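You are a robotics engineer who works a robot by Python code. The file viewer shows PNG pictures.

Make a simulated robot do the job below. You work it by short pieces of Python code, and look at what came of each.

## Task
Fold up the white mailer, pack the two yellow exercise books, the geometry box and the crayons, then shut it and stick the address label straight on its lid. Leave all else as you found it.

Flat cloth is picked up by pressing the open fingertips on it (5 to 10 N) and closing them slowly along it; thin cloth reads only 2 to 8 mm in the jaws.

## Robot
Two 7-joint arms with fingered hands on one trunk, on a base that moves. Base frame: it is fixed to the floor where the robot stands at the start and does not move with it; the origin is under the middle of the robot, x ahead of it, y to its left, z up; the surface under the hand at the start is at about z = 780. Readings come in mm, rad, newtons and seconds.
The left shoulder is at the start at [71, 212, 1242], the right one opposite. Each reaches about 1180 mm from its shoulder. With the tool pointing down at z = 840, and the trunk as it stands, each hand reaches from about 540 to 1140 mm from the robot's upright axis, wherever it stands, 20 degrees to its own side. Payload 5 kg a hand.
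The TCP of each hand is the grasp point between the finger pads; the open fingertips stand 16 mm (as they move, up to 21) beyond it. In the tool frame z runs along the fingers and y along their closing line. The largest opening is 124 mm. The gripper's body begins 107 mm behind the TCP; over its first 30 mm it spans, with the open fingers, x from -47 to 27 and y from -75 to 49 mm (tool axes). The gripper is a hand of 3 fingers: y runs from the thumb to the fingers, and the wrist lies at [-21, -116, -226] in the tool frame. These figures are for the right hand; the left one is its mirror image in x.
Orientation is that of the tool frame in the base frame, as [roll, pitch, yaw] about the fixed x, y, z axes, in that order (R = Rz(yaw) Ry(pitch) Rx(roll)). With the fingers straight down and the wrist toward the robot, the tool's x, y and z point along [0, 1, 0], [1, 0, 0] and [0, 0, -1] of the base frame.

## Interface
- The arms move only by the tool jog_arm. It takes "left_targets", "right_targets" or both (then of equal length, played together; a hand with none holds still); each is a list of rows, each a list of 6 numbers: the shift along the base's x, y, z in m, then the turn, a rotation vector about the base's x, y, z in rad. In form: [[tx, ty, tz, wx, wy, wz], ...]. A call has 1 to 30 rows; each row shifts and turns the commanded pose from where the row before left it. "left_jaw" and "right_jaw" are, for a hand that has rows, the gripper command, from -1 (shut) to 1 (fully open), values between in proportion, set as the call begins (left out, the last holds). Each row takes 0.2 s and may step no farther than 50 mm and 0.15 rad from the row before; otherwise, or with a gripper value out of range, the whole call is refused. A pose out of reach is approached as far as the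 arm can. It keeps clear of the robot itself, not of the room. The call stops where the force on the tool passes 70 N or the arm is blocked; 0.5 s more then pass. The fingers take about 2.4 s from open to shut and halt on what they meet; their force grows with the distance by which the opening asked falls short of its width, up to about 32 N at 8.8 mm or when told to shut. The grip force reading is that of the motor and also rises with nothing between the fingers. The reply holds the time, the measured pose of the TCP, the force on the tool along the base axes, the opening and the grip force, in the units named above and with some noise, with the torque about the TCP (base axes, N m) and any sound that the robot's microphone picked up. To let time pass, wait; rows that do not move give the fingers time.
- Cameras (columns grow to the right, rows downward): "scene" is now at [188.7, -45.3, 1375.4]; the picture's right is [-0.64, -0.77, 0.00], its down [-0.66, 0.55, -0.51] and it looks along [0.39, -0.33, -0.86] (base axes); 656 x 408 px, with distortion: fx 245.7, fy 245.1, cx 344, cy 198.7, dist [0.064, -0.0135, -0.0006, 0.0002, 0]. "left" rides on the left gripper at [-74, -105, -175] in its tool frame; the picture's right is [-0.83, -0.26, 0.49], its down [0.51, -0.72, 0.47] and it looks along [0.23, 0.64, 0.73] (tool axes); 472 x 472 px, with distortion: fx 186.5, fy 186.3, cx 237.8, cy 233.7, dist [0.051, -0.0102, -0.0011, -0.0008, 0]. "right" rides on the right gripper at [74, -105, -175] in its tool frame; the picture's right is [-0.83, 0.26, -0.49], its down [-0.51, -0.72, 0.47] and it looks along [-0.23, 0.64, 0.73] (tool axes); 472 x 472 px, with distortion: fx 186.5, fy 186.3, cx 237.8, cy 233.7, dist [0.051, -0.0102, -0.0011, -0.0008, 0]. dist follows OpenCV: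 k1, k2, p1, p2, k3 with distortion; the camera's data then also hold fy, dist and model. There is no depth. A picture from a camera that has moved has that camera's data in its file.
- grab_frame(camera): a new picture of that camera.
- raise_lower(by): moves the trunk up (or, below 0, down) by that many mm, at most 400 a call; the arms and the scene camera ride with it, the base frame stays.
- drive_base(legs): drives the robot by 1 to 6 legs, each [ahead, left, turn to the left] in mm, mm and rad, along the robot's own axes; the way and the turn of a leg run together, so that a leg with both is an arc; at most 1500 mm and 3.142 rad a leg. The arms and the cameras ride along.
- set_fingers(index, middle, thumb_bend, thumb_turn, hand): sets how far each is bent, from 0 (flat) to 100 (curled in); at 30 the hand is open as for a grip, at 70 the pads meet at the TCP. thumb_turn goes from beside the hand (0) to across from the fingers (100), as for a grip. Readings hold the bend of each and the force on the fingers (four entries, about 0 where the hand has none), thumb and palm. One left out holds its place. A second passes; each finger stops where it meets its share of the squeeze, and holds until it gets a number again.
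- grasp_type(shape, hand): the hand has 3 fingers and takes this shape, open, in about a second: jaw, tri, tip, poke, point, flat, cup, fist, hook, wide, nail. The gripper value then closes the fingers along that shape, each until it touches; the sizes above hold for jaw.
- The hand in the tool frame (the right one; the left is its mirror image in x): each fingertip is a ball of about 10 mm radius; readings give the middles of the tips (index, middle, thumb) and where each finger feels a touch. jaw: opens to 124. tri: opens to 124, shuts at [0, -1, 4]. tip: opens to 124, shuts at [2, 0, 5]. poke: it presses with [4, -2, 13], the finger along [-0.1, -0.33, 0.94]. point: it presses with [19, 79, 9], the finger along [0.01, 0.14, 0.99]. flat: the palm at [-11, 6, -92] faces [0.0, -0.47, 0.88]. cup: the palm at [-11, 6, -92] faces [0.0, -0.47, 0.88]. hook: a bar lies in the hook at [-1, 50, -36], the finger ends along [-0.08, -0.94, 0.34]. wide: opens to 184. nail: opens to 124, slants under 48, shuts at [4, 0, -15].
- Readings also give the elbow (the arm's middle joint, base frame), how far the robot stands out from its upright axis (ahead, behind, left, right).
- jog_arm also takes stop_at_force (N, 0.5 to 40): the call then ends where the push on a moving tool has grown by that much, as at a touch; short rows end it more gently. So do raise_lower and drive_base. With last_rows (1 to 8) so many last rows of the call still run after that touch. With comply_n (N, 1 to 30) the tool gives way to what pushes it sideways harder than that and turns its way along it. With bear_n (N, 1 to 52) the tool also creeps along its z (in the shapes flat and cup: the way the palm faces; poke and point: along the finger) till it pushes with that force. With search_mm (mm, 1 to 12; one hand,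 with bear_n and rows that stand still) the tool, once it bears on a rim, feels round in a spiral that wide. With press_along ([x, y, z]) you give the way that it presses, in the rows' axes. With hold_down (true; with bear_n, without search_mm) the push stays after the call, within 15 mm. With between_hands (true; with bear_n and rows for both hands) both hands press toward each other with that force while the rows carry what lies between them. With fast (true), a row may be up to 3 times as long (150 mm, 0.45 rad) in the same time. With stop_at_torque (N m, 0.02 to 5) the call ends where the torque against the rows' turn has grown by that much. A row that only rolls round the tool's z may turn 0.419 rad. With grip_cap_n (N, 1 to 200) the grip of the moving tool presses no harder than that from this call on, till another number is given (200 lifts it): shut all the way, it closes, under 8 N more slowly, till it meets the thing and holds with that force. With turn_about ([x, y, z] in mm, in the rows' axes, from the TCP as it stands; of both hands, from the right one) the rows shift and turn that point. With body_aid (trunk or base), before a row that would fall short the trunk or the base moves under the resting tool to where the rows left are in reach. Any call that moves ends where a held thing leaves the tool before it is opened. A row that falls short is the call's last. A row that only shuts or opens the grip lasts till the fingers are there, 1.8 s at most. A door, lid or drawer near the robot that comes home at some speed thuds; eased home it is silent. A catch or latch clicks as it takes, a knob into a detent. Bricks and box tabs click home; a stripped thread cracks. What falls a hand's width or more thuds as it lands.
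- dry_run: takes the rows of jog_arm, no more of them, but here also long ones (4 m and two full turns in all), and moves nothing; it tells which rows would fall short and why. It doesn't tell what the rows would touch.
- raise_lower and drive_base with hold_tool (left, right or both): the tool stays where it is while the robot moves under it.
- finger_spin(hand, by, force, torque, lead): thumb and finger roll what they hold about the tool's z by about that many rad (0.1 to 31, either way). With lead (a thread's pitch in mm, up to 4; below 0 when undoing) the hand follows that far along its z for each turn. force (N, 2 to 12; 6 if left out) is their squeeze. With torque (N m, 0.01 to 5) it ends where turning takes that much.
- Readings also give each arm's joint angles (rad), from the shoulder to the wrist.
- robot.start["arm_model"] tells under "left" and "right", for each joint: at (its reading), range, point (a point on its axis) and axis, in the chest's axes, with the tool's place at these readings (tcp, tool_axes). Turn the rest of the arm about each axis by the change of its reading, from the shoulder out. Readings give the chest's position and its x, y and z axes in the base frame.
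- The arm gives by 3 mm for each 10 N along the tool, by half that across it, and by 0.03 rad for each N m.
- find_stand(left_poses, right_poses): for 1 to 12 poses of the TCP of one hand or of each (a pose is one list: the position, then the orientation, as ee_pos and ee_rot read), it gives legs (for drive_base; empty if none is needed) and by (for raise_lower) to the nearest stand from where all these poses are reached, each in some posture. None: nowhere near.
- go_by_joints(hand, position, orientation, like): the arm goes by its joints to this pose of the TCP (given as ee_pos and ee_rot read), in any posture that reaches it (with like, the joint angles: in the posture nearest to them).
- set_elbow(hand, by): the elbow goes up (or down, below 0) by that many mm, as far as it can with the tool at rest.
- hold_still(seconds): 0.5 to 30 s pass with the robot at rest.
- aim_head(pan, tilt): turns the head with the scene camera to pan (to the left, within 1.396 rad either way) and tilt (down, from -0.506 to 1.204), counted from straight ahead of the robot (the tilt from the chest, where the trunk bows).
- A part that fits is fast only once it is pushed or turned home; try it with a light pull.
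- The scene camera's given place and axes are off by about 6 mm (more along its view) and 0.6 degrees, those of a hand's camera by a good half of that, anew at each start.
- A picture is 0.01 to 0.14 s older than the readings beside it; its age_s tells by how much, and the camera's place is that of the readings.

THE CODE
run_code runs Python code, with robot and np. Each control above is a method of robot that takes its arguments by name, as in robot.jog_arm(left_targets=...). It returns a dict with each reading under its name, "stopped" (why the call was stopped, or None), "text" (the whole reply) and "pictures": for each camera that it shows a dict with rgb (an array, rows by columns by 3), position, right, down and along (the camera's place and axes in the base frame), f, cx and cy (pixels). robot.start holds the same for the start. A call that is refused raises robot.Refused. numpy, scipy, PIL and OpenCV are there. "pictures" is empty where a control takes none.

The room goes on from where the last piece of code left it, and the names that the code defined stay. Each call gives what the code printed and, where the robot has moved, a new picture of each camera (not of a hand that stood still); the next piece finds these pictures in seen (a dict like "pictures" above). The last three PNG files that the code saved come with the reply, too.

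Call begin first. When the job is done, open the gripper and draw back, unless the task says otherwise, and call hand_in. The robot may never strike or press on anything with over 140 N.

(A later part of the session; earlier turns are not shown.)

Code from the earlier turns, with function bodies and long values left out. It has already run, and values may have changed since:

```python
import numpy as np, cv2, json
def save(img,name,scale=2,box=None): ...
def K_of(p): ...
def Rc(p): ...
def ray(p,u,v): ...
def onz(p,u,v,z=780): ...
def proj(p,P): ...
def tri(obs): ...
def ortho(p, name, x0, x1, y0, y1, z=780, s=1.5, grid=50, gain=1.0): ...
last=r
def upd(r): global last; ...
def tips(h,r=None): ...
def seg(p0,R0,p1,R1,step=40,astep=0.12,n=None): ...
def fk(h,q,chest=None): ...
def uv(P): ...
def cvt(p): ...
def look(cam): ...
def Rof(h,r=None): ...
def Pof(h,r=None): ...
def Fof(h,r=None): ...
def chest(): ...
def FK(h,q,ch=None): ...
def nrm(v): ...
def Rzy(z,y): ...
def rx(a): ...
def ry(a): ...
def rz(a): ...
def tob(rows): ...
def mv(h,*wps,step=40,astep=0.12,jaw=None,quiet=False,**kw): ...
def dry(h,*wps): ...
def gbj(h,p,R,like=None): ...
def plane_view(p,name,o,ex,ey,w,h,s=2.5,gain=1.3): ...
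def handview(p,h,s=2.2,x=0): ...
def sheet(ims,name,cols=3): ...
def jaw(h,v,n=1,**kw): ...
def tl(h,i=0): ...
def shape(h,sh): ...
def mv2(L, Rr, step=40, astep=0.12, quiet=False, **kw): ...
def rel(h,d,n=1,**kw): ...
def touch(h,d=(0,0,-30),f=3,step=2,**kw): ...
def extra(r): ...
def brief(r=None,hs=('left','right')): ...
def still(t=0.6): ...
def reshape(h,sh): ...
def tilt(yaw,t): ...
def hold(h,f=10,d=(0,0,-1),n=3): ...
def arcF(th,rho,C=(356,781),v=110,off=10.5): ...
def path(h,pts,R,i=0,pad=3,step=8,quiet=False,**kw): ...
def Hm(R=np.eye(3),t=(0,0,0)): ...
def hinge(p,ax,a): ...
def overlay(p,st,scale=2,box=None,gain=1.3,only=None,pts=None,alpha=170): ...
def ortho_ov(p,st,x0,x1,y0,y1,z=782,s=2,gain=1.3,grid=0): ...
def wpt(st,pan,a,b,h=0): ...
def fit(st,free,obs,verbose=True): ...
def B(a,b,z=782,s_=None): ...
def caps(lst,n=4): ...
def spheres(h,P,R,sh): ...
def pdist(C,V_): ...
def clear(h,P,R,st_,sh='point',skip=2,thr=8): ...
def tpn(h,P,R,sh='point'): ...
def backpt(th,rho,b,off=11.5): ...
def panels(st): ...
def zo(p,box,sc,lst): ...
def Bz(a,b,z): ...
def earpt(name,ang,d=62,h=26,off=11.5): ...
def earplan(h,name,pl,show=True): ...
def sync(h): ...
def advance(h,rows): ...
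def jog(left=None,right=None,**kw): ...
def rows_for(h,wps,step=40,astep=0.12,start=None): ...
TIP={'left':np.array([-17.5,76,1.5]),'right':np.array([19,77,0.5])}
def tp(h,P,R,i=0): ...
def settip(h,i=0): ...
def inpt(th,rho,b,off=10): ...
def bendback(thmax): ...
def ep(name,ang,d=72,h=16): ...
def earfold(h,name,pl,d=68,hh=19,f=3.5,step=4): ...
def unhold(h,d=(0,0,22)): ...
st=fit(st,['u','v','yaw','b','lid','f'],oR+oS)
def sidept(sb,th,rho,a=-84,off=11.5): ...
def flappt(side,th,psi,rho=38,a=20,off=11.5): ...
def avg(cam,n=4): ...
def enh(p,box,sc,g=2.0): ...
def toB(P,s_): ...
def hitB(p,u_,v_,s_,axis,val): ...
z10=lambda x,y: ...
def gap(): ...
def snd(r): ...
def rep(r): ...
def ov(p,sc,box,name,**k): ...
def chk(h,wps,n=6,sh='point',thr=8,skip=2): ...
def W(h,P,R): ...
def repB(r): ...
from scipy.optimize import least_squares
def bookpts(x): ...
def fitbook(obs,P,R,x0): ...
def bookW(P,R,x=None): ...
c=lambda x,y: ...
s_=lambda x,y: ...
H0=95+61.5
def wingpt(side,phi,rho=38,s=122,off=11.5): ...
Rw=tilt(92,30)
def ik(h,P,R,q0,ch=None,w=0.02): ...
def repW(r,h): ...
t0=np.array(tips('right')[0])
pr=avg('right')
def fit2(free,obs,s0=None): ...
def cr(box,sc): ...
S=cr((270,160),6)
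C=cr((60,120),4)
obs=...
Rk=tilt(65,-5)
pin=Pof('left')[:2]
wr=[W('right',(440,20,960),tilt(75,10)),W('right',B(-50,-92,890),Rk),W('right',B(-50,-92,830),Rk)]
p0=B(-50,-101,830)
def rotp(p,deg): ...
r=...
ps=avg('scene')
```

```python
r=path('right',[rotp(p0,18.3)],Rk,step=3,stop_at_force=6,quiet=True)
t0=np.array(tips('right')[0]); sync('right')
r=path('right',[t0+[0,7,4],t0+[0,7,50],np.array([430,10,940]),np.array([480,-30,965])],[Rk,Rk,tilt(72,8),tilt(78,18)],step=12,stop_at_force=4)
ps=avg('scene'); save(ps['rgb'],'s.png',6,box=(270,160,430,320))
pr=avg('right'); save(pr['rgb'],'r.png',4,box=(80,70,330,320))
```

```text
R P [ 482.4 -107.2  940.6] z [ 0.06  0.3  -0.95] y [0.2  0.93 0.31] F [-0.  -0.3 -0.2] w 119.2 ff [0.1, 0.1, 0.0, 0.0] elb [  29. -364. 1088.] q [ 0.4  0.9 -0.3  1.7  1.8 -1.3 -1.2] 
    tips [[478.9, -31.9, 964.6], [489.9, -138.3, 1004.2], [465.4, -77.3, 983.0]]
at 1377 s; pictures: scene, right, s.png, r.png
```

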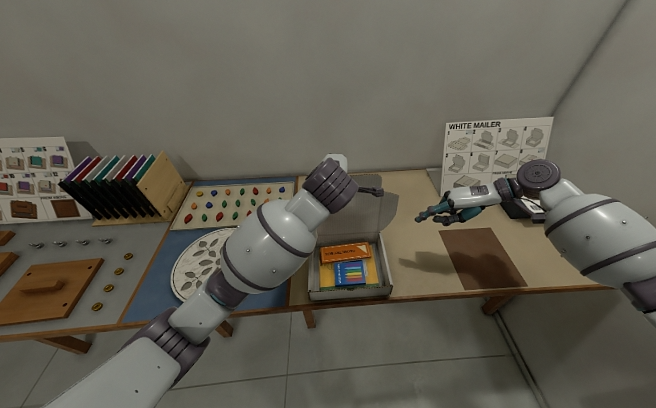

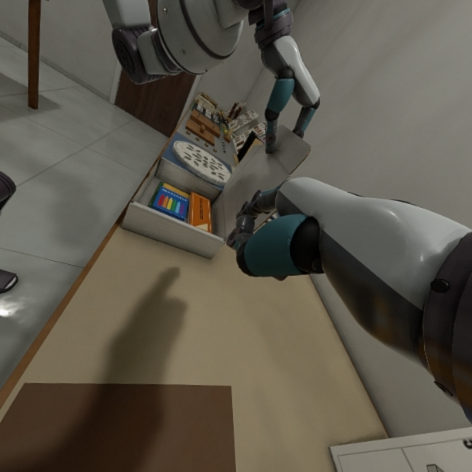

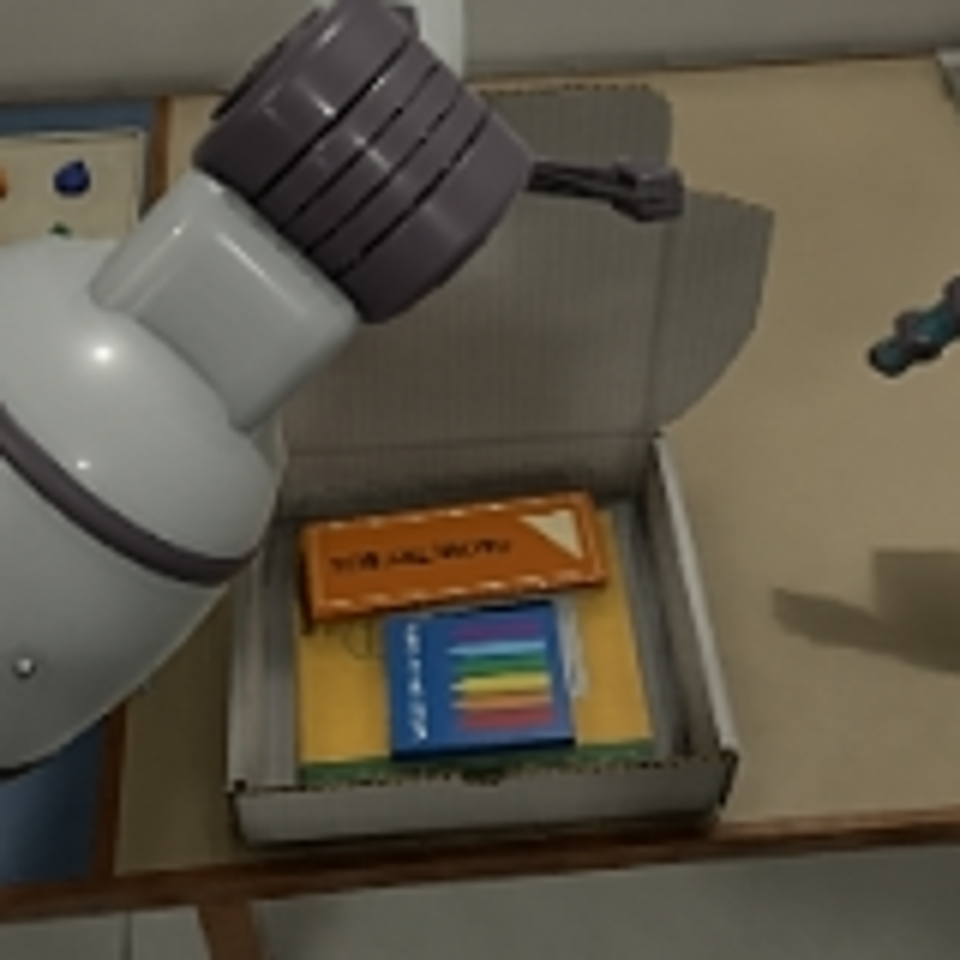

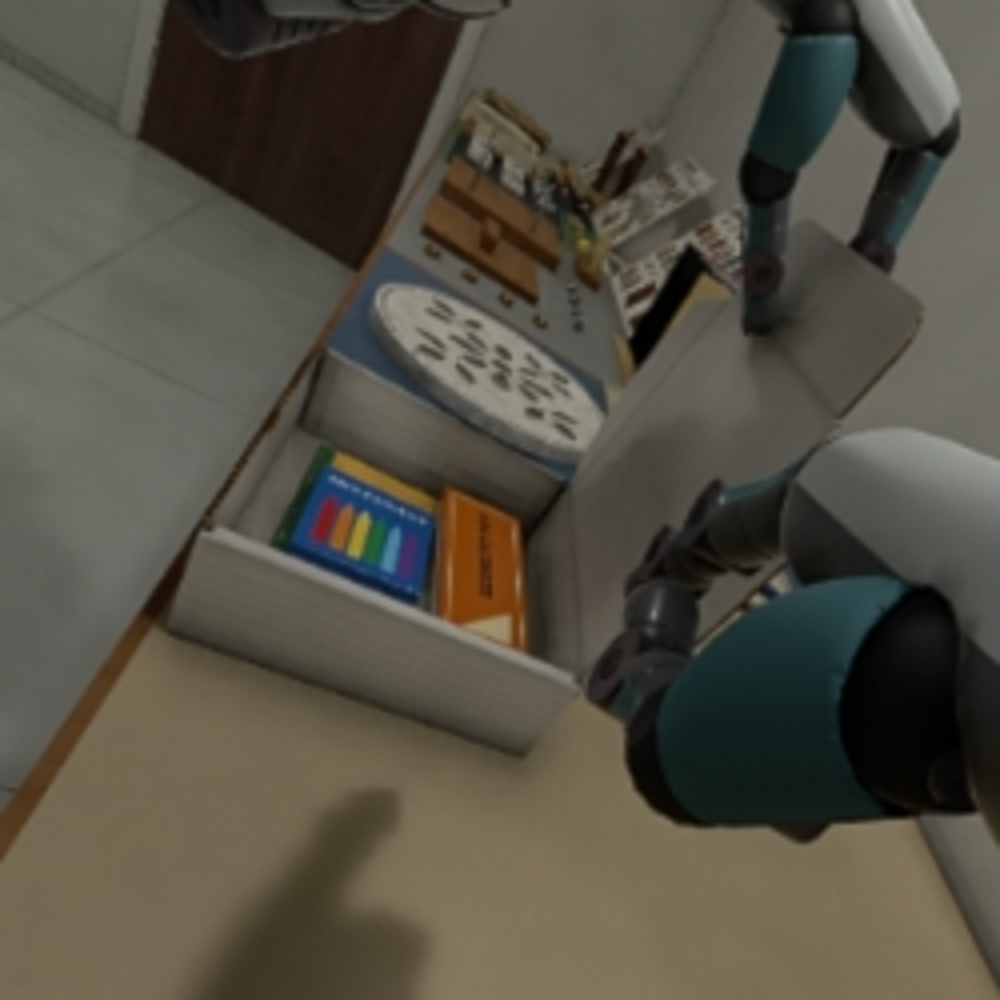

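```python
S=cr((270,160),6); C=cr((80,70),4)
obs=[(ps,S(740,757),'f',-156.5,-122),(ps,S(229,794),'f',-156.5,122),(ps,S(722,810),'base',-95,-122),(ps,S(240,848),'base',-95,122),(ps,S(662,434),'b',156.5,-120),(ps,S(774,212),'wr',316,-165),(pr,C(525,757),'base',95,-123),(pr,C(165,628),'base',-95,-123),(pr,C(578,690),'b',156.5,-122),(pr,C(838,417),'lid',341.5,-110)]
st.update(yaw=2,u=428,v=185)
st.update(fit2(['u','v','yaw','lid','wr'],obs))
ov(ps,6,(270,160,430,320),'s.png'); ov(pr,4,(80,70,330,320),'r.png')
print(np.round(wpt(st,'lid',H0+185,20)),np.round(toB(Pof('left'),st)))
```

```text
{'u': 428.3, 'v': 183.3, 'yaw': 1.1, 'lid': -4.5, 'wr': -8.2} [-0.8  1.  -0.   0.3 -0.5  1.1  0.2  0.1  0.1  1.1 -0.3  0.2  0.1  0.3  0.5  1.2  1.2  0.1 -1.3  1.4]
[ 546.  206. 1027.] [123.  23. 258.]
at 1377 s; pictures: s.png, r.png
```

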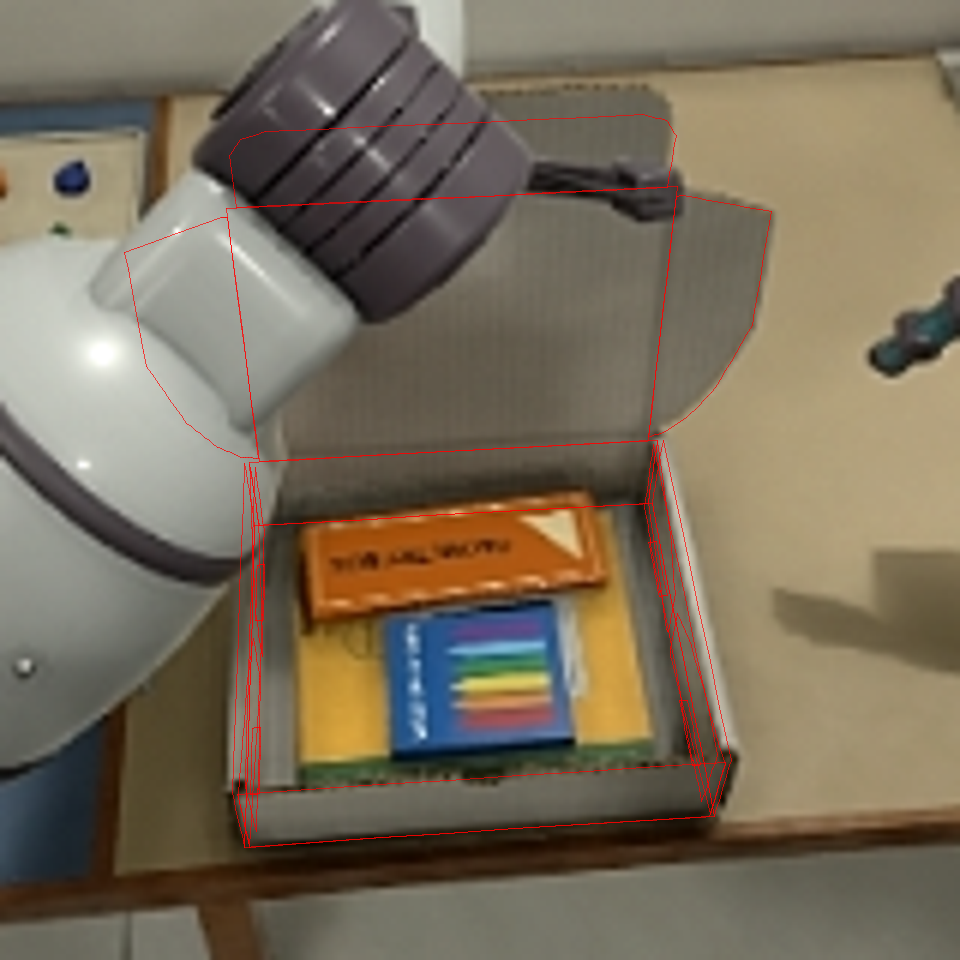

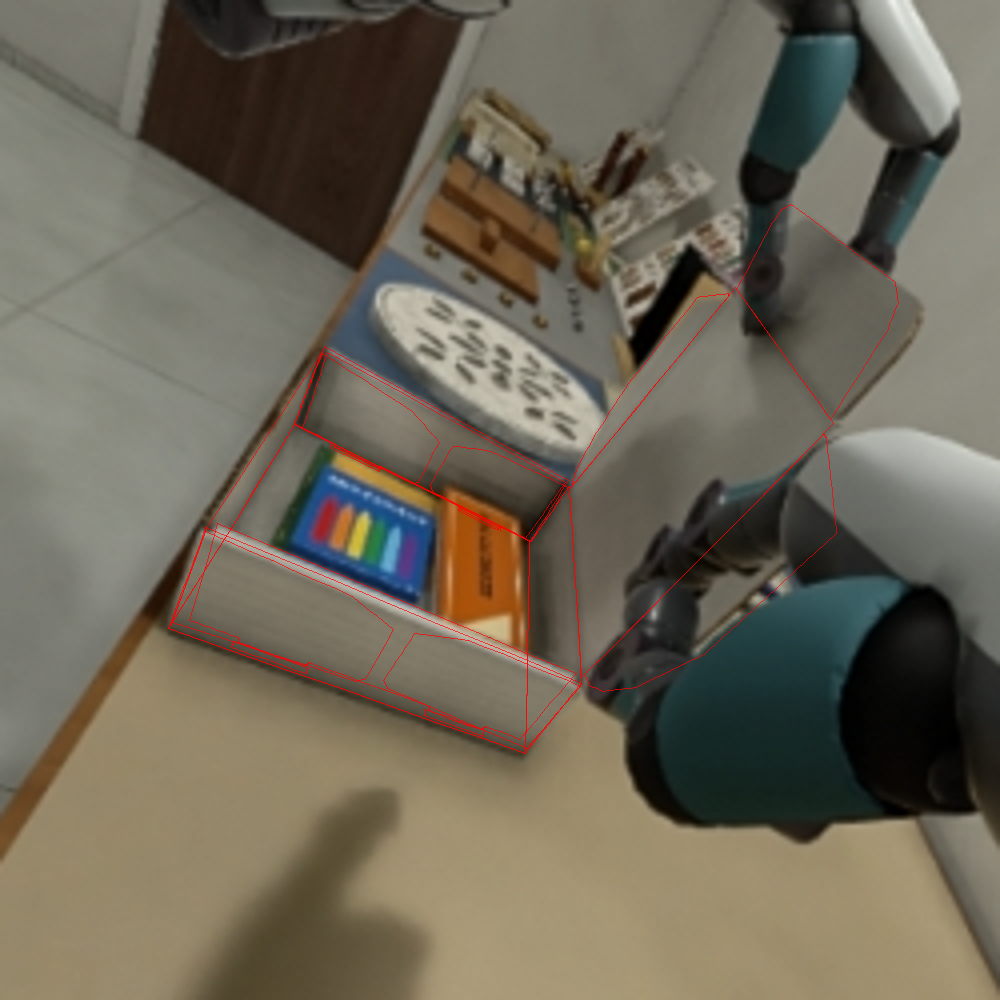

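```python
st.update(u=429,v=183.3,yaw=1.2,lid=-5,t=0,wr=0)
r=jaw('left',-0.6,n=2); still(0.5); sync('left')
Rh=tilt(1.2,12)
G1=wpt(st,'lid',H0+172,3); print(G1)
r=mv('left',(G1,Rh),step=5,stop_at_force=3)
st.update(lid=1); G2=wpt(st,'lid',H0+172,3); print(G2)
r=jaw('left',-1,n=3,grip_cap_n=200); still(0.6)
r=mv('left',(G2,Rh),step=3,stop_at_force=5); still(0.5); sync('left')
r=hold('left',16); still(0.5); brief(hs=('left',))
pr=avg('right'); ov(pr,4,(80,70,330,320),'r.png')
```

```text
[ 547.019  188.773 1014.18 ]
L P [ 546.8  187.5 1013.8] z [ 0.2   0.01 -0.98] y [0.98 0.02 0.2 ] F [ 0.1 -0.3  0.1] w 25.6 ff [0.0, 0.1, 0.0, 0.0] elb [177. 525. 987.] q [ 0.7  0.3 -0.8  2.  -0.  -1.6  0.8] 
    tips [[568.7, 180.0, 1012.5], [569.2, 204.2, 1012.8], [524.1, 187.7, 1006.0]] 
[ 529.063  188.397 1015.436]
L P [ 528.2  188.9 1016.7] z [ 0.2   0.   -0.98] y [0.98 0.02 0.2 ] F [0.9 0.  0.8] w 0.0 ff [19.0, 7.3, 25.6, 0.0] elb [169. 531. 982.] q [ 0.7  0.3 -0.8  2.1 -0.1 -1.7  0.8] 
    tips [[535.8, 179.5, 1013.2], [535.2, 202.5, 1014.8], [518.0, 186.7, 1012.0]] touch [[527.4, 179.0, 1013.9], [528.4, 204.2, 1014.2], [524.8, 187.7, 1012.4]]
L P [ 526.7  189.3 1013.7] z [ 0.21 -0.   -0.98] y [0.98 0.02 0.21] F [ 0.3  0.1 11.7] w 0.0 ff [21.9, 9.4, 31.0, 0.0] elb [169. 532. 983.] q [ 0.7  0.3 -0.8  2.1 -0.1 -1.7  0.8] 
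    tips [[534.4, 179.9, 1010.3], [533.3, 204.1, 1011.5], [516.5, 187.1, 1009.0]] touch [[527.1, 180.4, 1010.2], [527.3, 204.9, 1011.3], [524.2, 187.6, 1009.2]]
  * left_still pressing with : 16
L P [ 526.6  189.2 1013.7] z [ 0.21 -0.   -0.98] y [0.98 0.02 0.21] F [ 0.4  0.6 17.4] w 0.4 ff [21.8, 9.2, 30.8, 0.0] elb [169. 530. 982.] q [ 0.7  0.3 -0.8  2.1 -0.1 -1.7  0.8] 
    tips [[534.3, 179.9, 1010.3], [533.1, 204.0, 1011.5], [516.4, 187.0, 1009.0]] touch [[527.4, 180.5, 1010.9], [527.3, 204.7, 1011.8], [524.3, 187.6, 1009.1]]
  * left_still pressing with : 16
at 1389 s; pictures: scene, left, r.png
```

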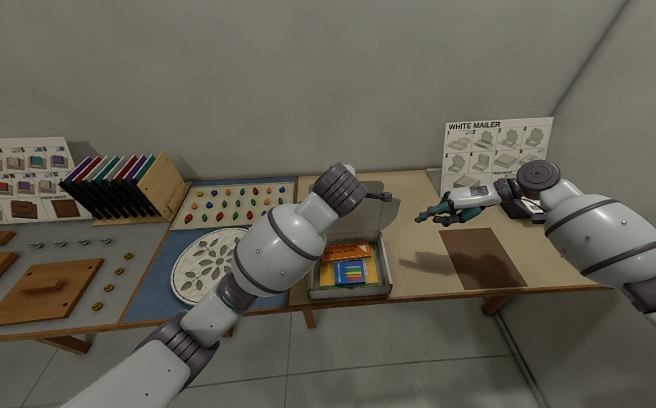

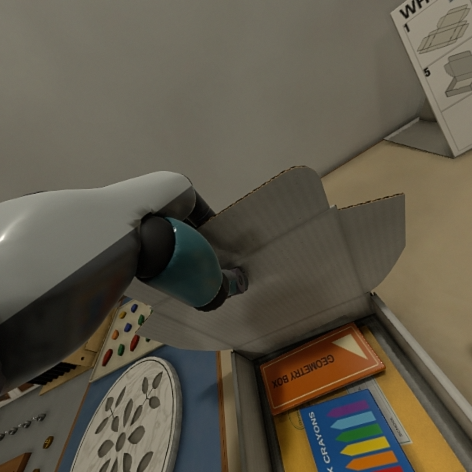

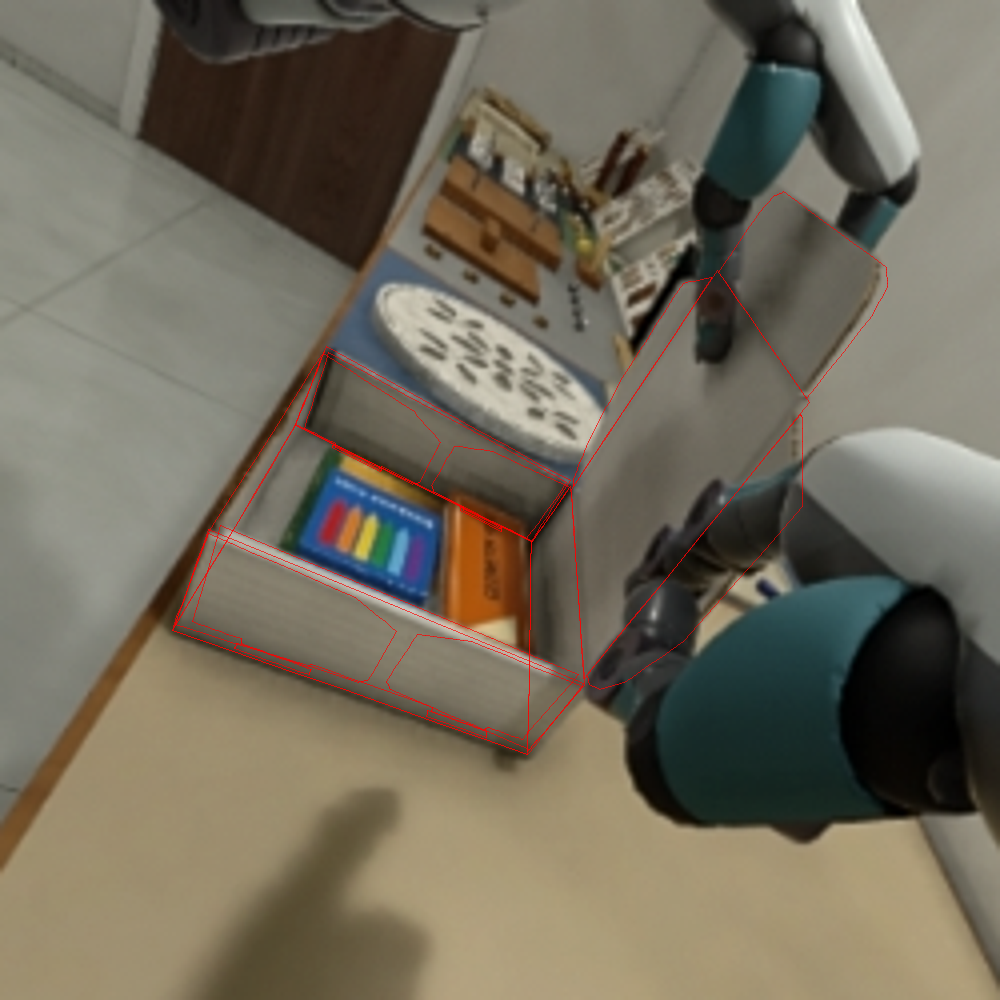

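```python
st.update(lid=2)
sync('right'); settip('right'); print(TIP['right'])
Rw=tilt(88,28)
wr=[W('right',wingpt('r',0)+[20,-50,0],Rw),W('right',wingpt('r',0)+[14,0,0],Rw)]
chk('right',wr,thr=5)
r=mv('right',*wr,step=10,stop_at_force=3,quiet=True); print(r['stopped'])
for grp in ((0,15,30),(45,55)):
    r=path('right',[wingpt('r',p_) for p_ in grp],Rw,step=4,stop_at_force=7,quiet=True); repW(r,'right')
    if r['stopped']: break
st['wr']=55
ps=avg('scene'); ov(ps,6,(270,160,430,320),'s.png')
pl=avg('left'); save(pl['rgb'],'l.png',3,box=(172,130,472,430))
```

```text
[18.9 76.8 -0.3]
None
[  95. -149.  184.] F [ 6.4  0.5 -0.3] hold [-3.8  1.1 16.1] None [[24.6, 84.7, 7.4], None, None] []
[  73. -143.  186.] F [ 1.7 -2.2 -0.9] hold [-1.4  1.3 16.2] None [[26.2, 85.0, 8.5], None, None] []
at 1401 s; pictures: scene, right, s.png, l.png
```

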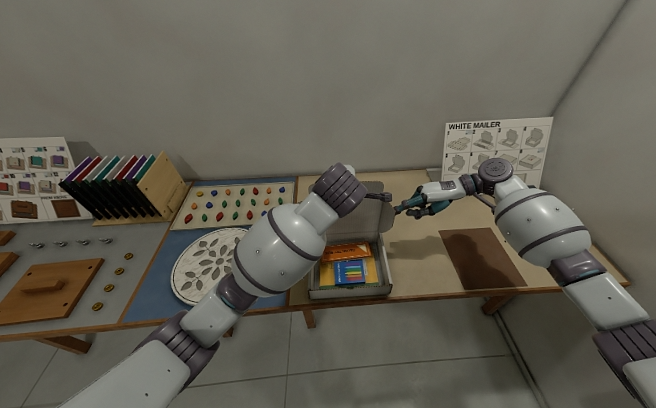

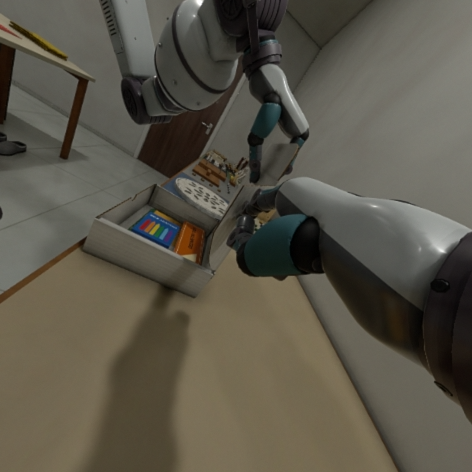

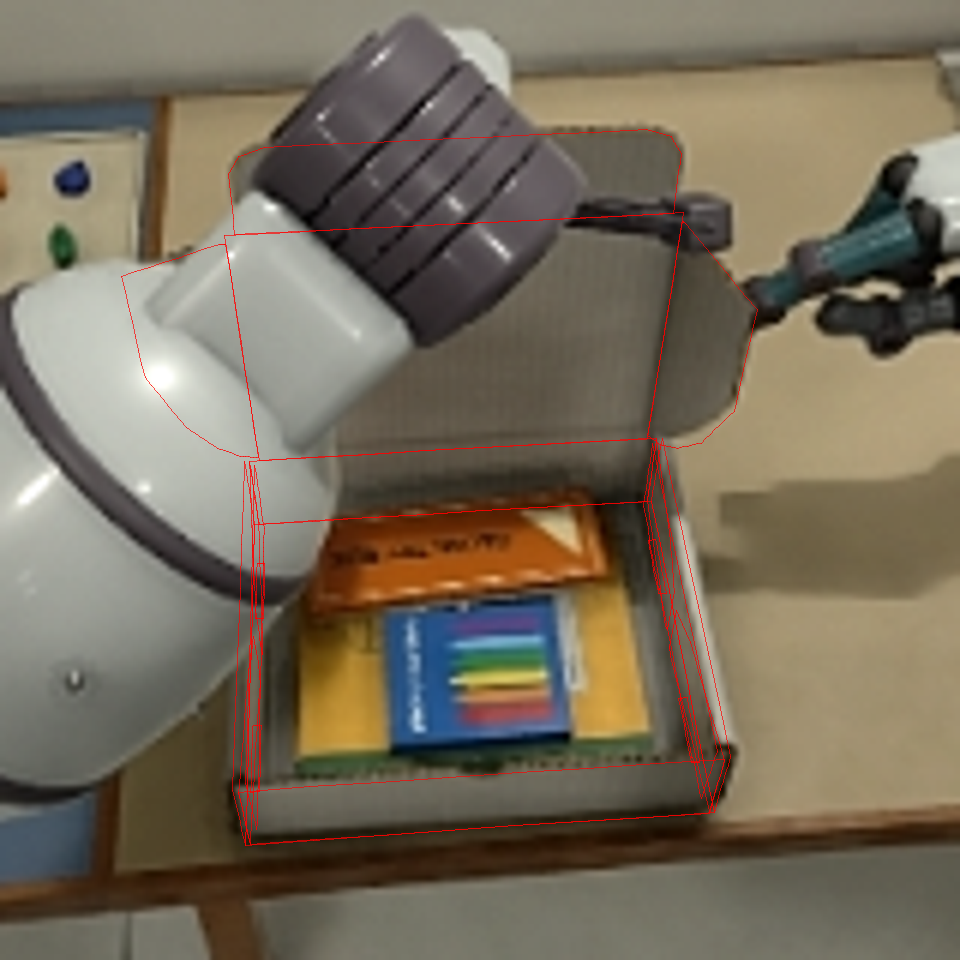

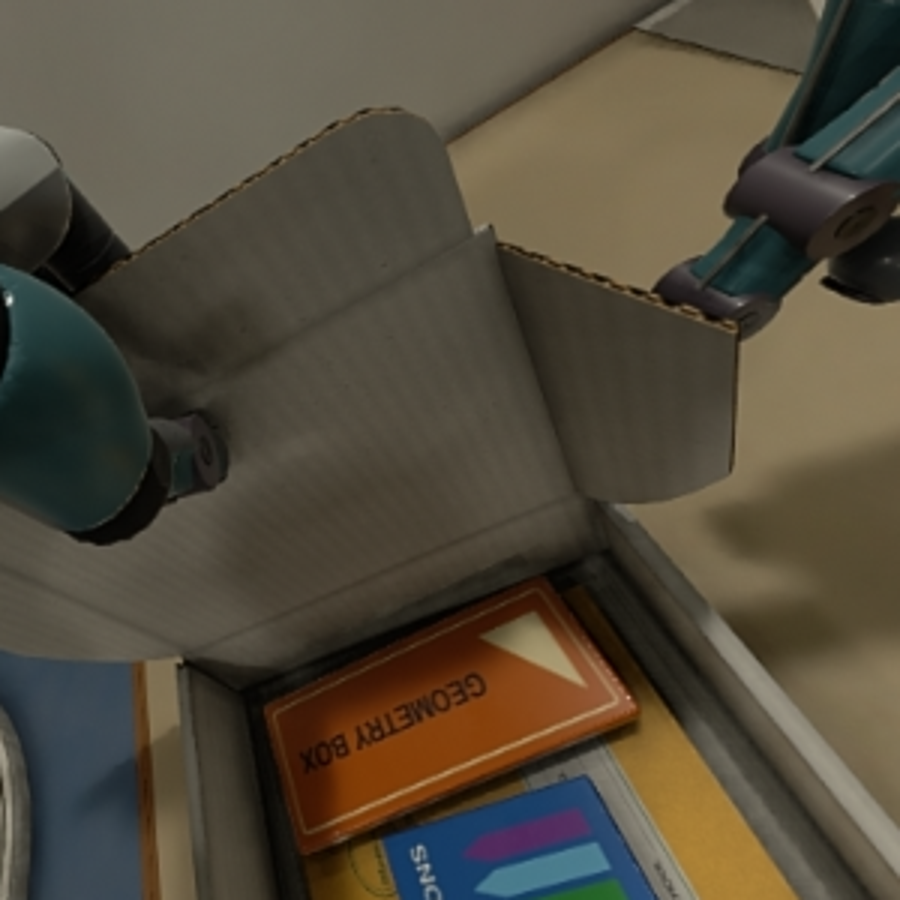

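```python
for grp in ((70,85),(97,108),(117,124)):
    r=path('right',[wingpt('r',p_) for p_ in grp],Rw,step=3,stop_at_force=7,quiet=True); repW(r,'right')
    if r['stopped']: break
still(0.8)
pl1=avg('left'); ps1=avg('scene')
r=path('right',[wingpt('r',p_) for p_ in (110,95,80)]+[wingpt('r',75)+[0,-25,0]],Rw,step=4,quiet=True); repW(r,'right')
still(1.0)
pl=avg('left'); ps=avg('scene')
st['wr']=124; ov(ps1,6,(300,160,430,300),'s1.png'); st['wr']=88; ov(ps,6,(300,160,430,300),'s.png')
save(pl['rgb'],'l.png',3,box=(172,130,472,430))
```

```text
[  63. -126.  186.] F [ 0.9 -3.7  0.5] hold [-1.5  1.5 16.3] None [[14.8, 86.2, 6.6], None, None] []
[  58. -111.  184.] F [-0.7 -3.4 -0.8] hold [ 0.4  1.3 16. ] None [[15.0, 86.7, 6.2], None, None] []
[  60. -102.  183.] F [-1.3 -3.4  0.5] hold [ 0.2  2.4 16. ] None [[14.1, 85.4, 8.3], None, None] []
[  63. -156.  184.] F [ 0.1 -0.3 -1.2] hold [ 0.6  0.2 15.2] None None []
at 1413 s; pictures: scene, right, s1.png, s.png, l.png
```

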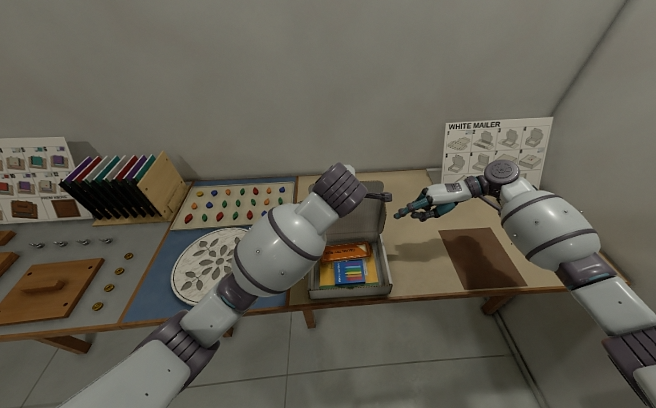

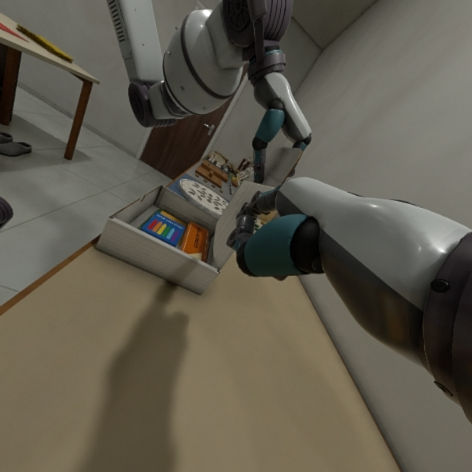

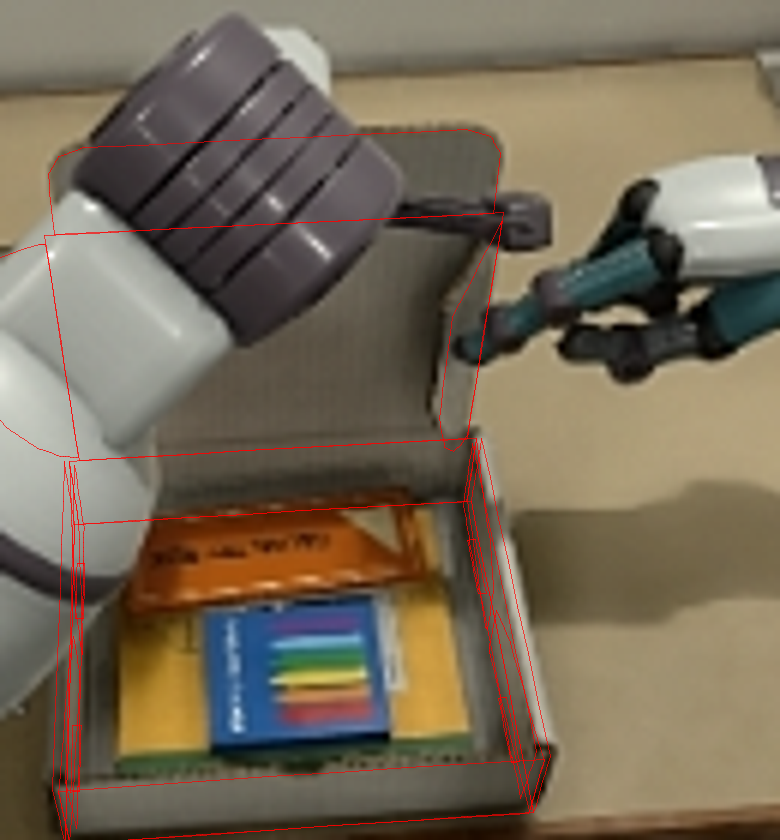

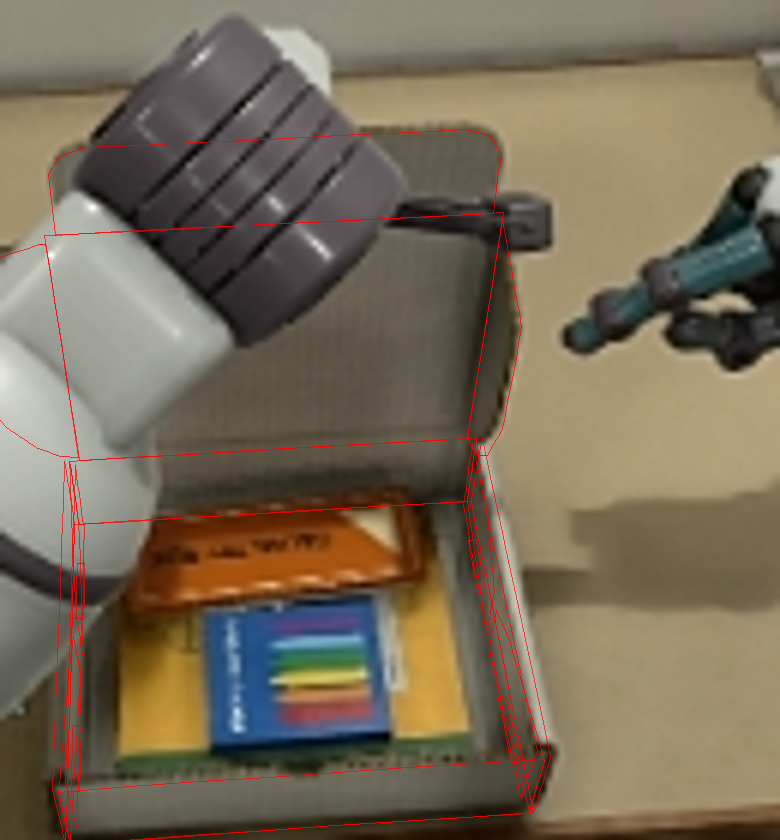

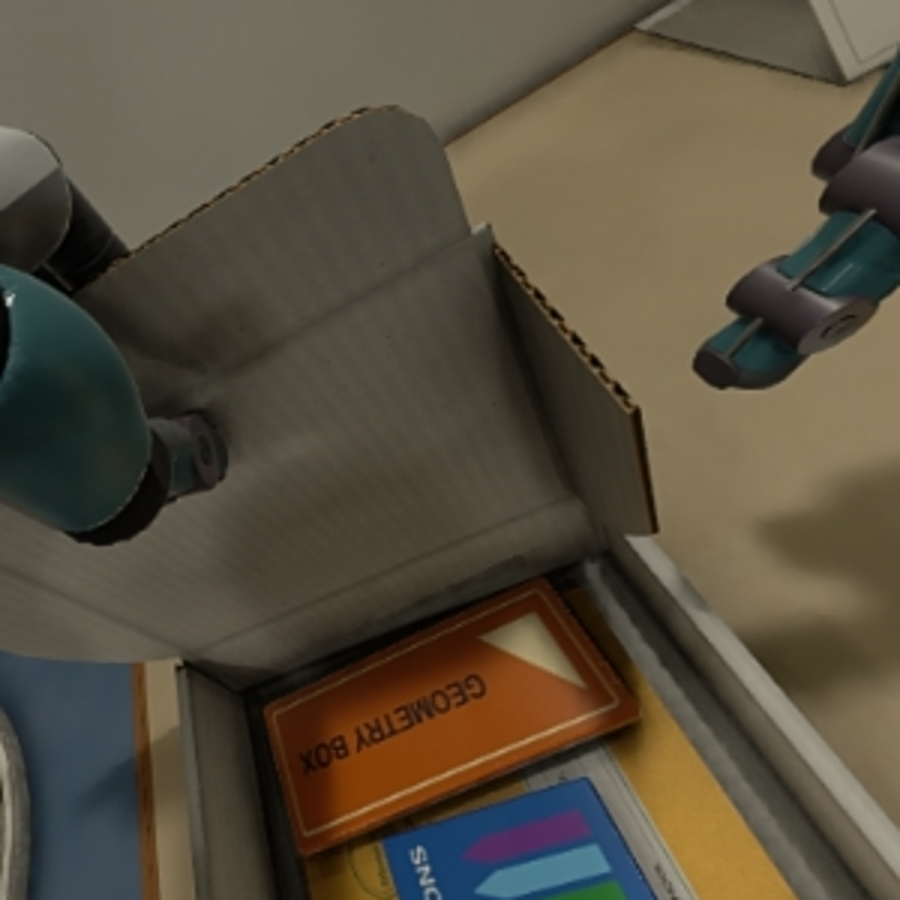

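```python
st['wr']=90
r=unhold('left',(0,0,4)); sync('left'); brief(hs=('left',))
r=jaw('left',-0.35,n=2); still(0.5)
r=mv('left',(Pof('left')+[4,0,60],Rh),(Pof('left')+[6,0,112],tilt(0,16)),step=12,stop_at_force=3)
r=mv('left',(np.array([520,400,1130]),tilt(-25,18)),(np.array([520,500,1060]),tilt(-60,22)),step=25,stop_at_force=6)
r=reshape('left','point'); still(0.5)
sync('right'); r=mv('right',(np.array([500,-90,1020]),tilt(60,22)),step=20,stop_at_force=5)
r=shape('right','jaw'); r=jaw('right',-0.3,n=2); still(0.5); brief()
ps=avg('scene'); save(ps['rgb'],'s.png',6,box=(270,160,430,320))
pr=avg('right'); save(pr['rgb'],'r.png',4,box=(80,70,330,320))
```

```text
L P [ 527.7  188.8 1012.2] z [ 0.21  0.   -0.98] y [0.98 0.02 0.21] F [ 0.4 -0.4  7.5] w 0.4 ff [22.8, 8.3, 30.5, 0.0] elb [167. 531. 981.] q [ 0.7  0.3 -0.8  2.1 -0.1 -1.7  0.8] 
    tips [[535.1, 180.3, 1008.5], [534.1, 203.6, 1010.1], [518.0, 188.1, 1008.4]] touch [[528.7, 180.5, 1009.2], [528.1, 204.3, 1010.4], [526.6, 188.6, 1008.4]]
L P [ 534.7  187.  1119.2] z [ 0.27  0.   -0.96] y [0.96 0.   0.27] F [-0.  -0.7  1. ] w 38.7 ff [0.0, 0.0, 0.1, 0.0] elb [ 221.  510. 1014.] q [ 0.8  0.2 -0.7  2.1 -0.  -1.8  0.8] 
    tips [[564.9, 178.2, 1123.5], [564.2, 201.7, 1123.7], [506.3, 186.5, 1107.1]] 
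L P [ 520.1  499.7 1053.9] z [ 0.19 -0.32 -0.93] y [ 0.46 -0.81  0.37] F [-0.9  0.7 -1.3] w 38.7 ff [0.1, 0.1, 0.1, 0.0] elb [  36.  800. 1095.] q [ 0.5  0.9 -0.2  1.9  1.6 -1.1 -0.7] 
    tips [[527.2, 469.7, 1061.4], [547.2, 482.1, 1061.5], [506.2, 522.9, 1038.8]] 
left point [28.0, 100.0, 100.0, 87.0] [[-18.8, 77.0, -0.2], [14.3, -8.0, -69.4], [-22.9, 36.9, -32.3]]
R P [ 498.7  -90.8 1019.2] z [ 0.19  0.33 -0.93] y [0.47 0.8  0.38] F [-1.   0.6  0.6] w 0.1 ff [0.0, 0.1, 0.0, 0.0] elb [   1. -381. 1107.] q [ 0.3  1.  -0.2  1.9  1.7 -1.  -0.8] 
    tips [[517.9, -19.0, 1048.1], [494.0, -126.5, 1080.6], [490.4, -59.7, 1063.4]] 
L P [ 520.1  499.6 1054.2] z [ 0.19 -0.32 -0.93] y [ 0.46 -0.81  0.37] F [-0.1 -0.3 -0.3] w 0.0 ff [0.0, 0.1, 0.0, 0.0] elb [  36.  800. 1095.] q [ 0.5  0.9 -0.2  1.9  1.6 -1.1 -0.7] 
    tips [[539.2, 428.3, 1083.0], [516.0, 535.6, 1115.6], [511.2, 469.0, 1097.9]] 
R P [ 498.9  -90.7 1019.4] z [ 0.19  0.33 -0.93] y [0.46 0.8  0.38] F [-0.1  0.3 -0. ] w 44.6 ff [0.0, 0.1, 0.0, 0.1] elb [   1. -381. 1107.] q [ 0.3  1.  -0.2  1.9  1.7 -1.  -0.8] 
    tips [[507.2, -60.1, 1025.8], [527.2, -71.1, 1026.5], [484.2, -116.0, 1004.3]]
at 1451 s; pictures: scene, right, left, s.png, r.png
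```

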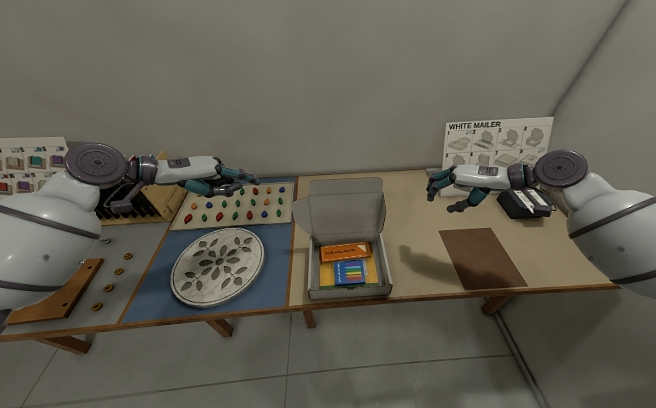

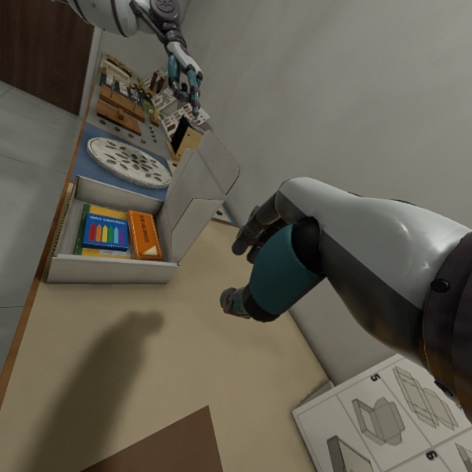

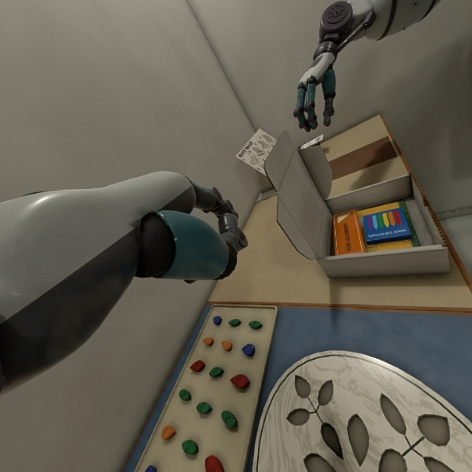

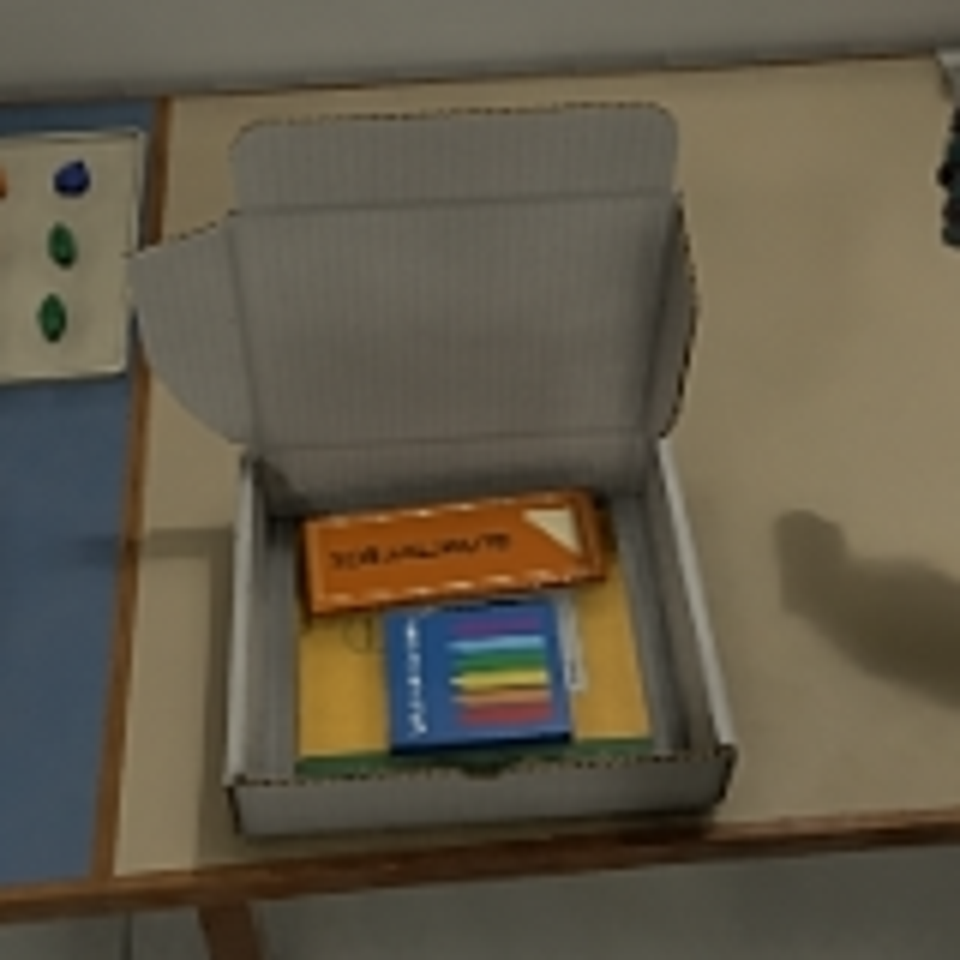

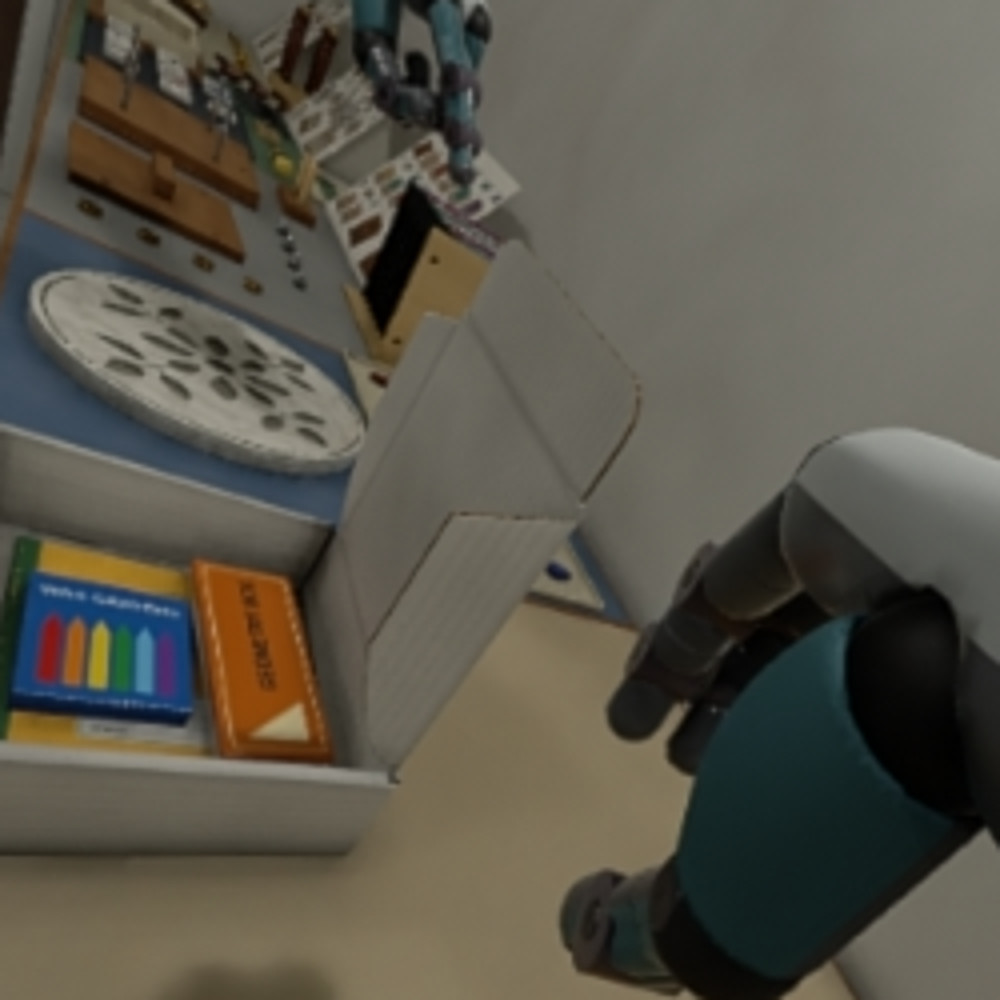

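```python
S=cr((270,160),6); C=cr((80,70),4)
obs=[(ps,S(738,753),'f',-156.5,-122),(ps,S(226,785),'f',-156.5,122),(ps,S(722,805),'base',-95,-122),(ps,S(238,838),'base',-95,122),(ps,S(681,192),'lid',341.5,-112),(ps,S(229,212),'lid',341.5,112),(ps,S(130,255),'wl',316,165),(ps,S(696,302),'wr',316,-165),
(pr,C(349,855),'base',95,-123),(pr,C(397,783),'b',156.5,-122),(pr,C(584,508),'lid',341.5,-112),(pr,C(453,514),'wr',316,-165),(pr,C(369,642),'wr',236,-165),(pr,C(425,313),'wl',316,165)]
st.update(lid=-3,wl=0)
st.update(fit2(['u','v','yaw','lid','wr','wl'],obs))
sync('right')
Rh=tilt(1.2,13); G1=wpt(st,'lid',H0+172,0); print(G1)
wr=[(np.array([520,10,1110]),tilt(25,18)),(G1+[8,0,108],tilt(1.2,17)),(G1+[4,0,55],tilt(1.2,15)),(G1,Rh)]
dry('right',*wr)
```

```text
{'u': 431.8, 'v': 184.0, 'yaw': 0.7, 'lid': -0.8, 'wr': 92.9, 'wl': 2.1} [-1.1  0.9  0.1  0.4 -1.1  1.1  0.2  0.4  0.1  1.1 -0.5  1.  -1.   1.4 -1.   1.6  0.5  0.2  0.8  0.9  0.7  1.4  0.7 -0.3  0.3  1.   0.9  0.3]
[ 537.341  185.289 1015.257]
every row is in reach
at 1451 s; pictures: scene
```

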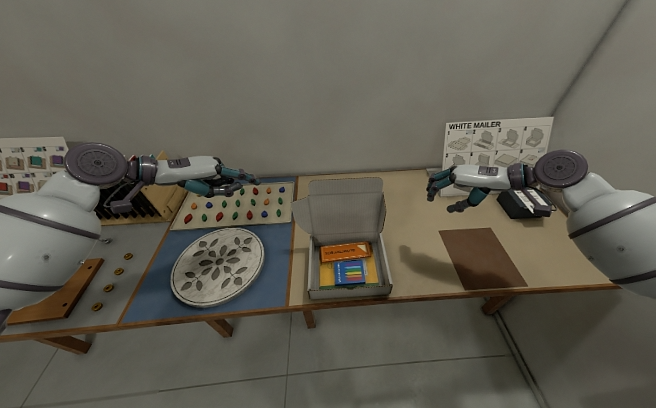

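```python
r=mv('right',*wr[:2],step=22,stop_at_force=5,quiet=True); print(r['stopped']); still(0.5); sync('right')
r=mv('right',*wr[2:],step=8,stop_at_force=2.5)
r=jaw('right',-1,n=3,grip_cap_n=200); still(0.6); sync('right')
r=hold('right',16); still(0.6); brief(hs=('right',))
tl_=np.array(last['right_touch'][2]); pt=Pof('right')+Rof('right')@tl_; print(toB(pt,st))
settip('left'); sync('left'); print(TIP['left'])
Rwl=tilt(-87,28)
wl=[W('left',wingpt('l',0)+[15,70,50],tilt(-80,25)),W('left',wingpt('l',0)+[20,50,0],Rwl),W('left',wingpt('l',0)+[14,0,0],Rwl)]
chk('left',wl,thr=5); dry('left',*wl)
```

```text
None
R P [ 539.5  184.  1014.4] z [ 0.23  0.   -0.97] y [0.97 0.01 0.23] F [-1.2 -1.   1.1] w 44.5 ff [0.0, 0.0, 0.1, 0.1] elb [ 153. -157.  992.] q [ 0.7  0.4 -0.7  2.1  0.  -1.6  0.8] 
    tips [[570.6, 192.7, 1016.0], [571.5, 169.8, 1016.7], [508.2, 183.6, 1004.0]] 
R P [ 538.7  186.1 1013.8] z [ 0.23  0.   -0.97] y [0.97 0.02 0.23] F [ 0.3 -0.5 11.7] w 0.1 ff [20.2, 12.9, 33.3, 0.0] elb [ 153. -156.  992.] q [ 0.7  0.4 -0.7  2.1  0.  -1.6  0.8] 
    tips [[544.7, 196.4, 1011.4], [545.8, 171.6, 1010.4], [528.7, 187.3, 1008.9]] touch [[537.4, 195.7, 1011.2], [539.2, 172.3, 1010.6], [535.7, 186.7, 1009.1]]
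  * right_still pressing with : 16
R P [ 538.5  185.4 1013.8] z [ 0.23  0.01 -0.97] y [0.97 0.02 0.23] F [ 0.9 -0.8 18.3] w 0.1 ff [19.9, 12.7, 32.5, 0.1] elb [ 150. -157.  993.] q [ 0.7  0.4 -0.7  2.1  0.  -1.6  0.8] 
    tips [[544.4, 195.7, 1011.5], [545.6, 171.0, 1010.3], [528.4, 186.7, 1008.9]] touch [[537.6, 195.1, 1010.4], [538.0, 172.1, 1011.0], [535.3, 186.8, 1009.3]]
  * right_still pressing with : 16
[103.507   1.519 227.264]
[-18.8  77.   -0.2]
every row is in reach
at 1475 s; pictures: scene, right
```

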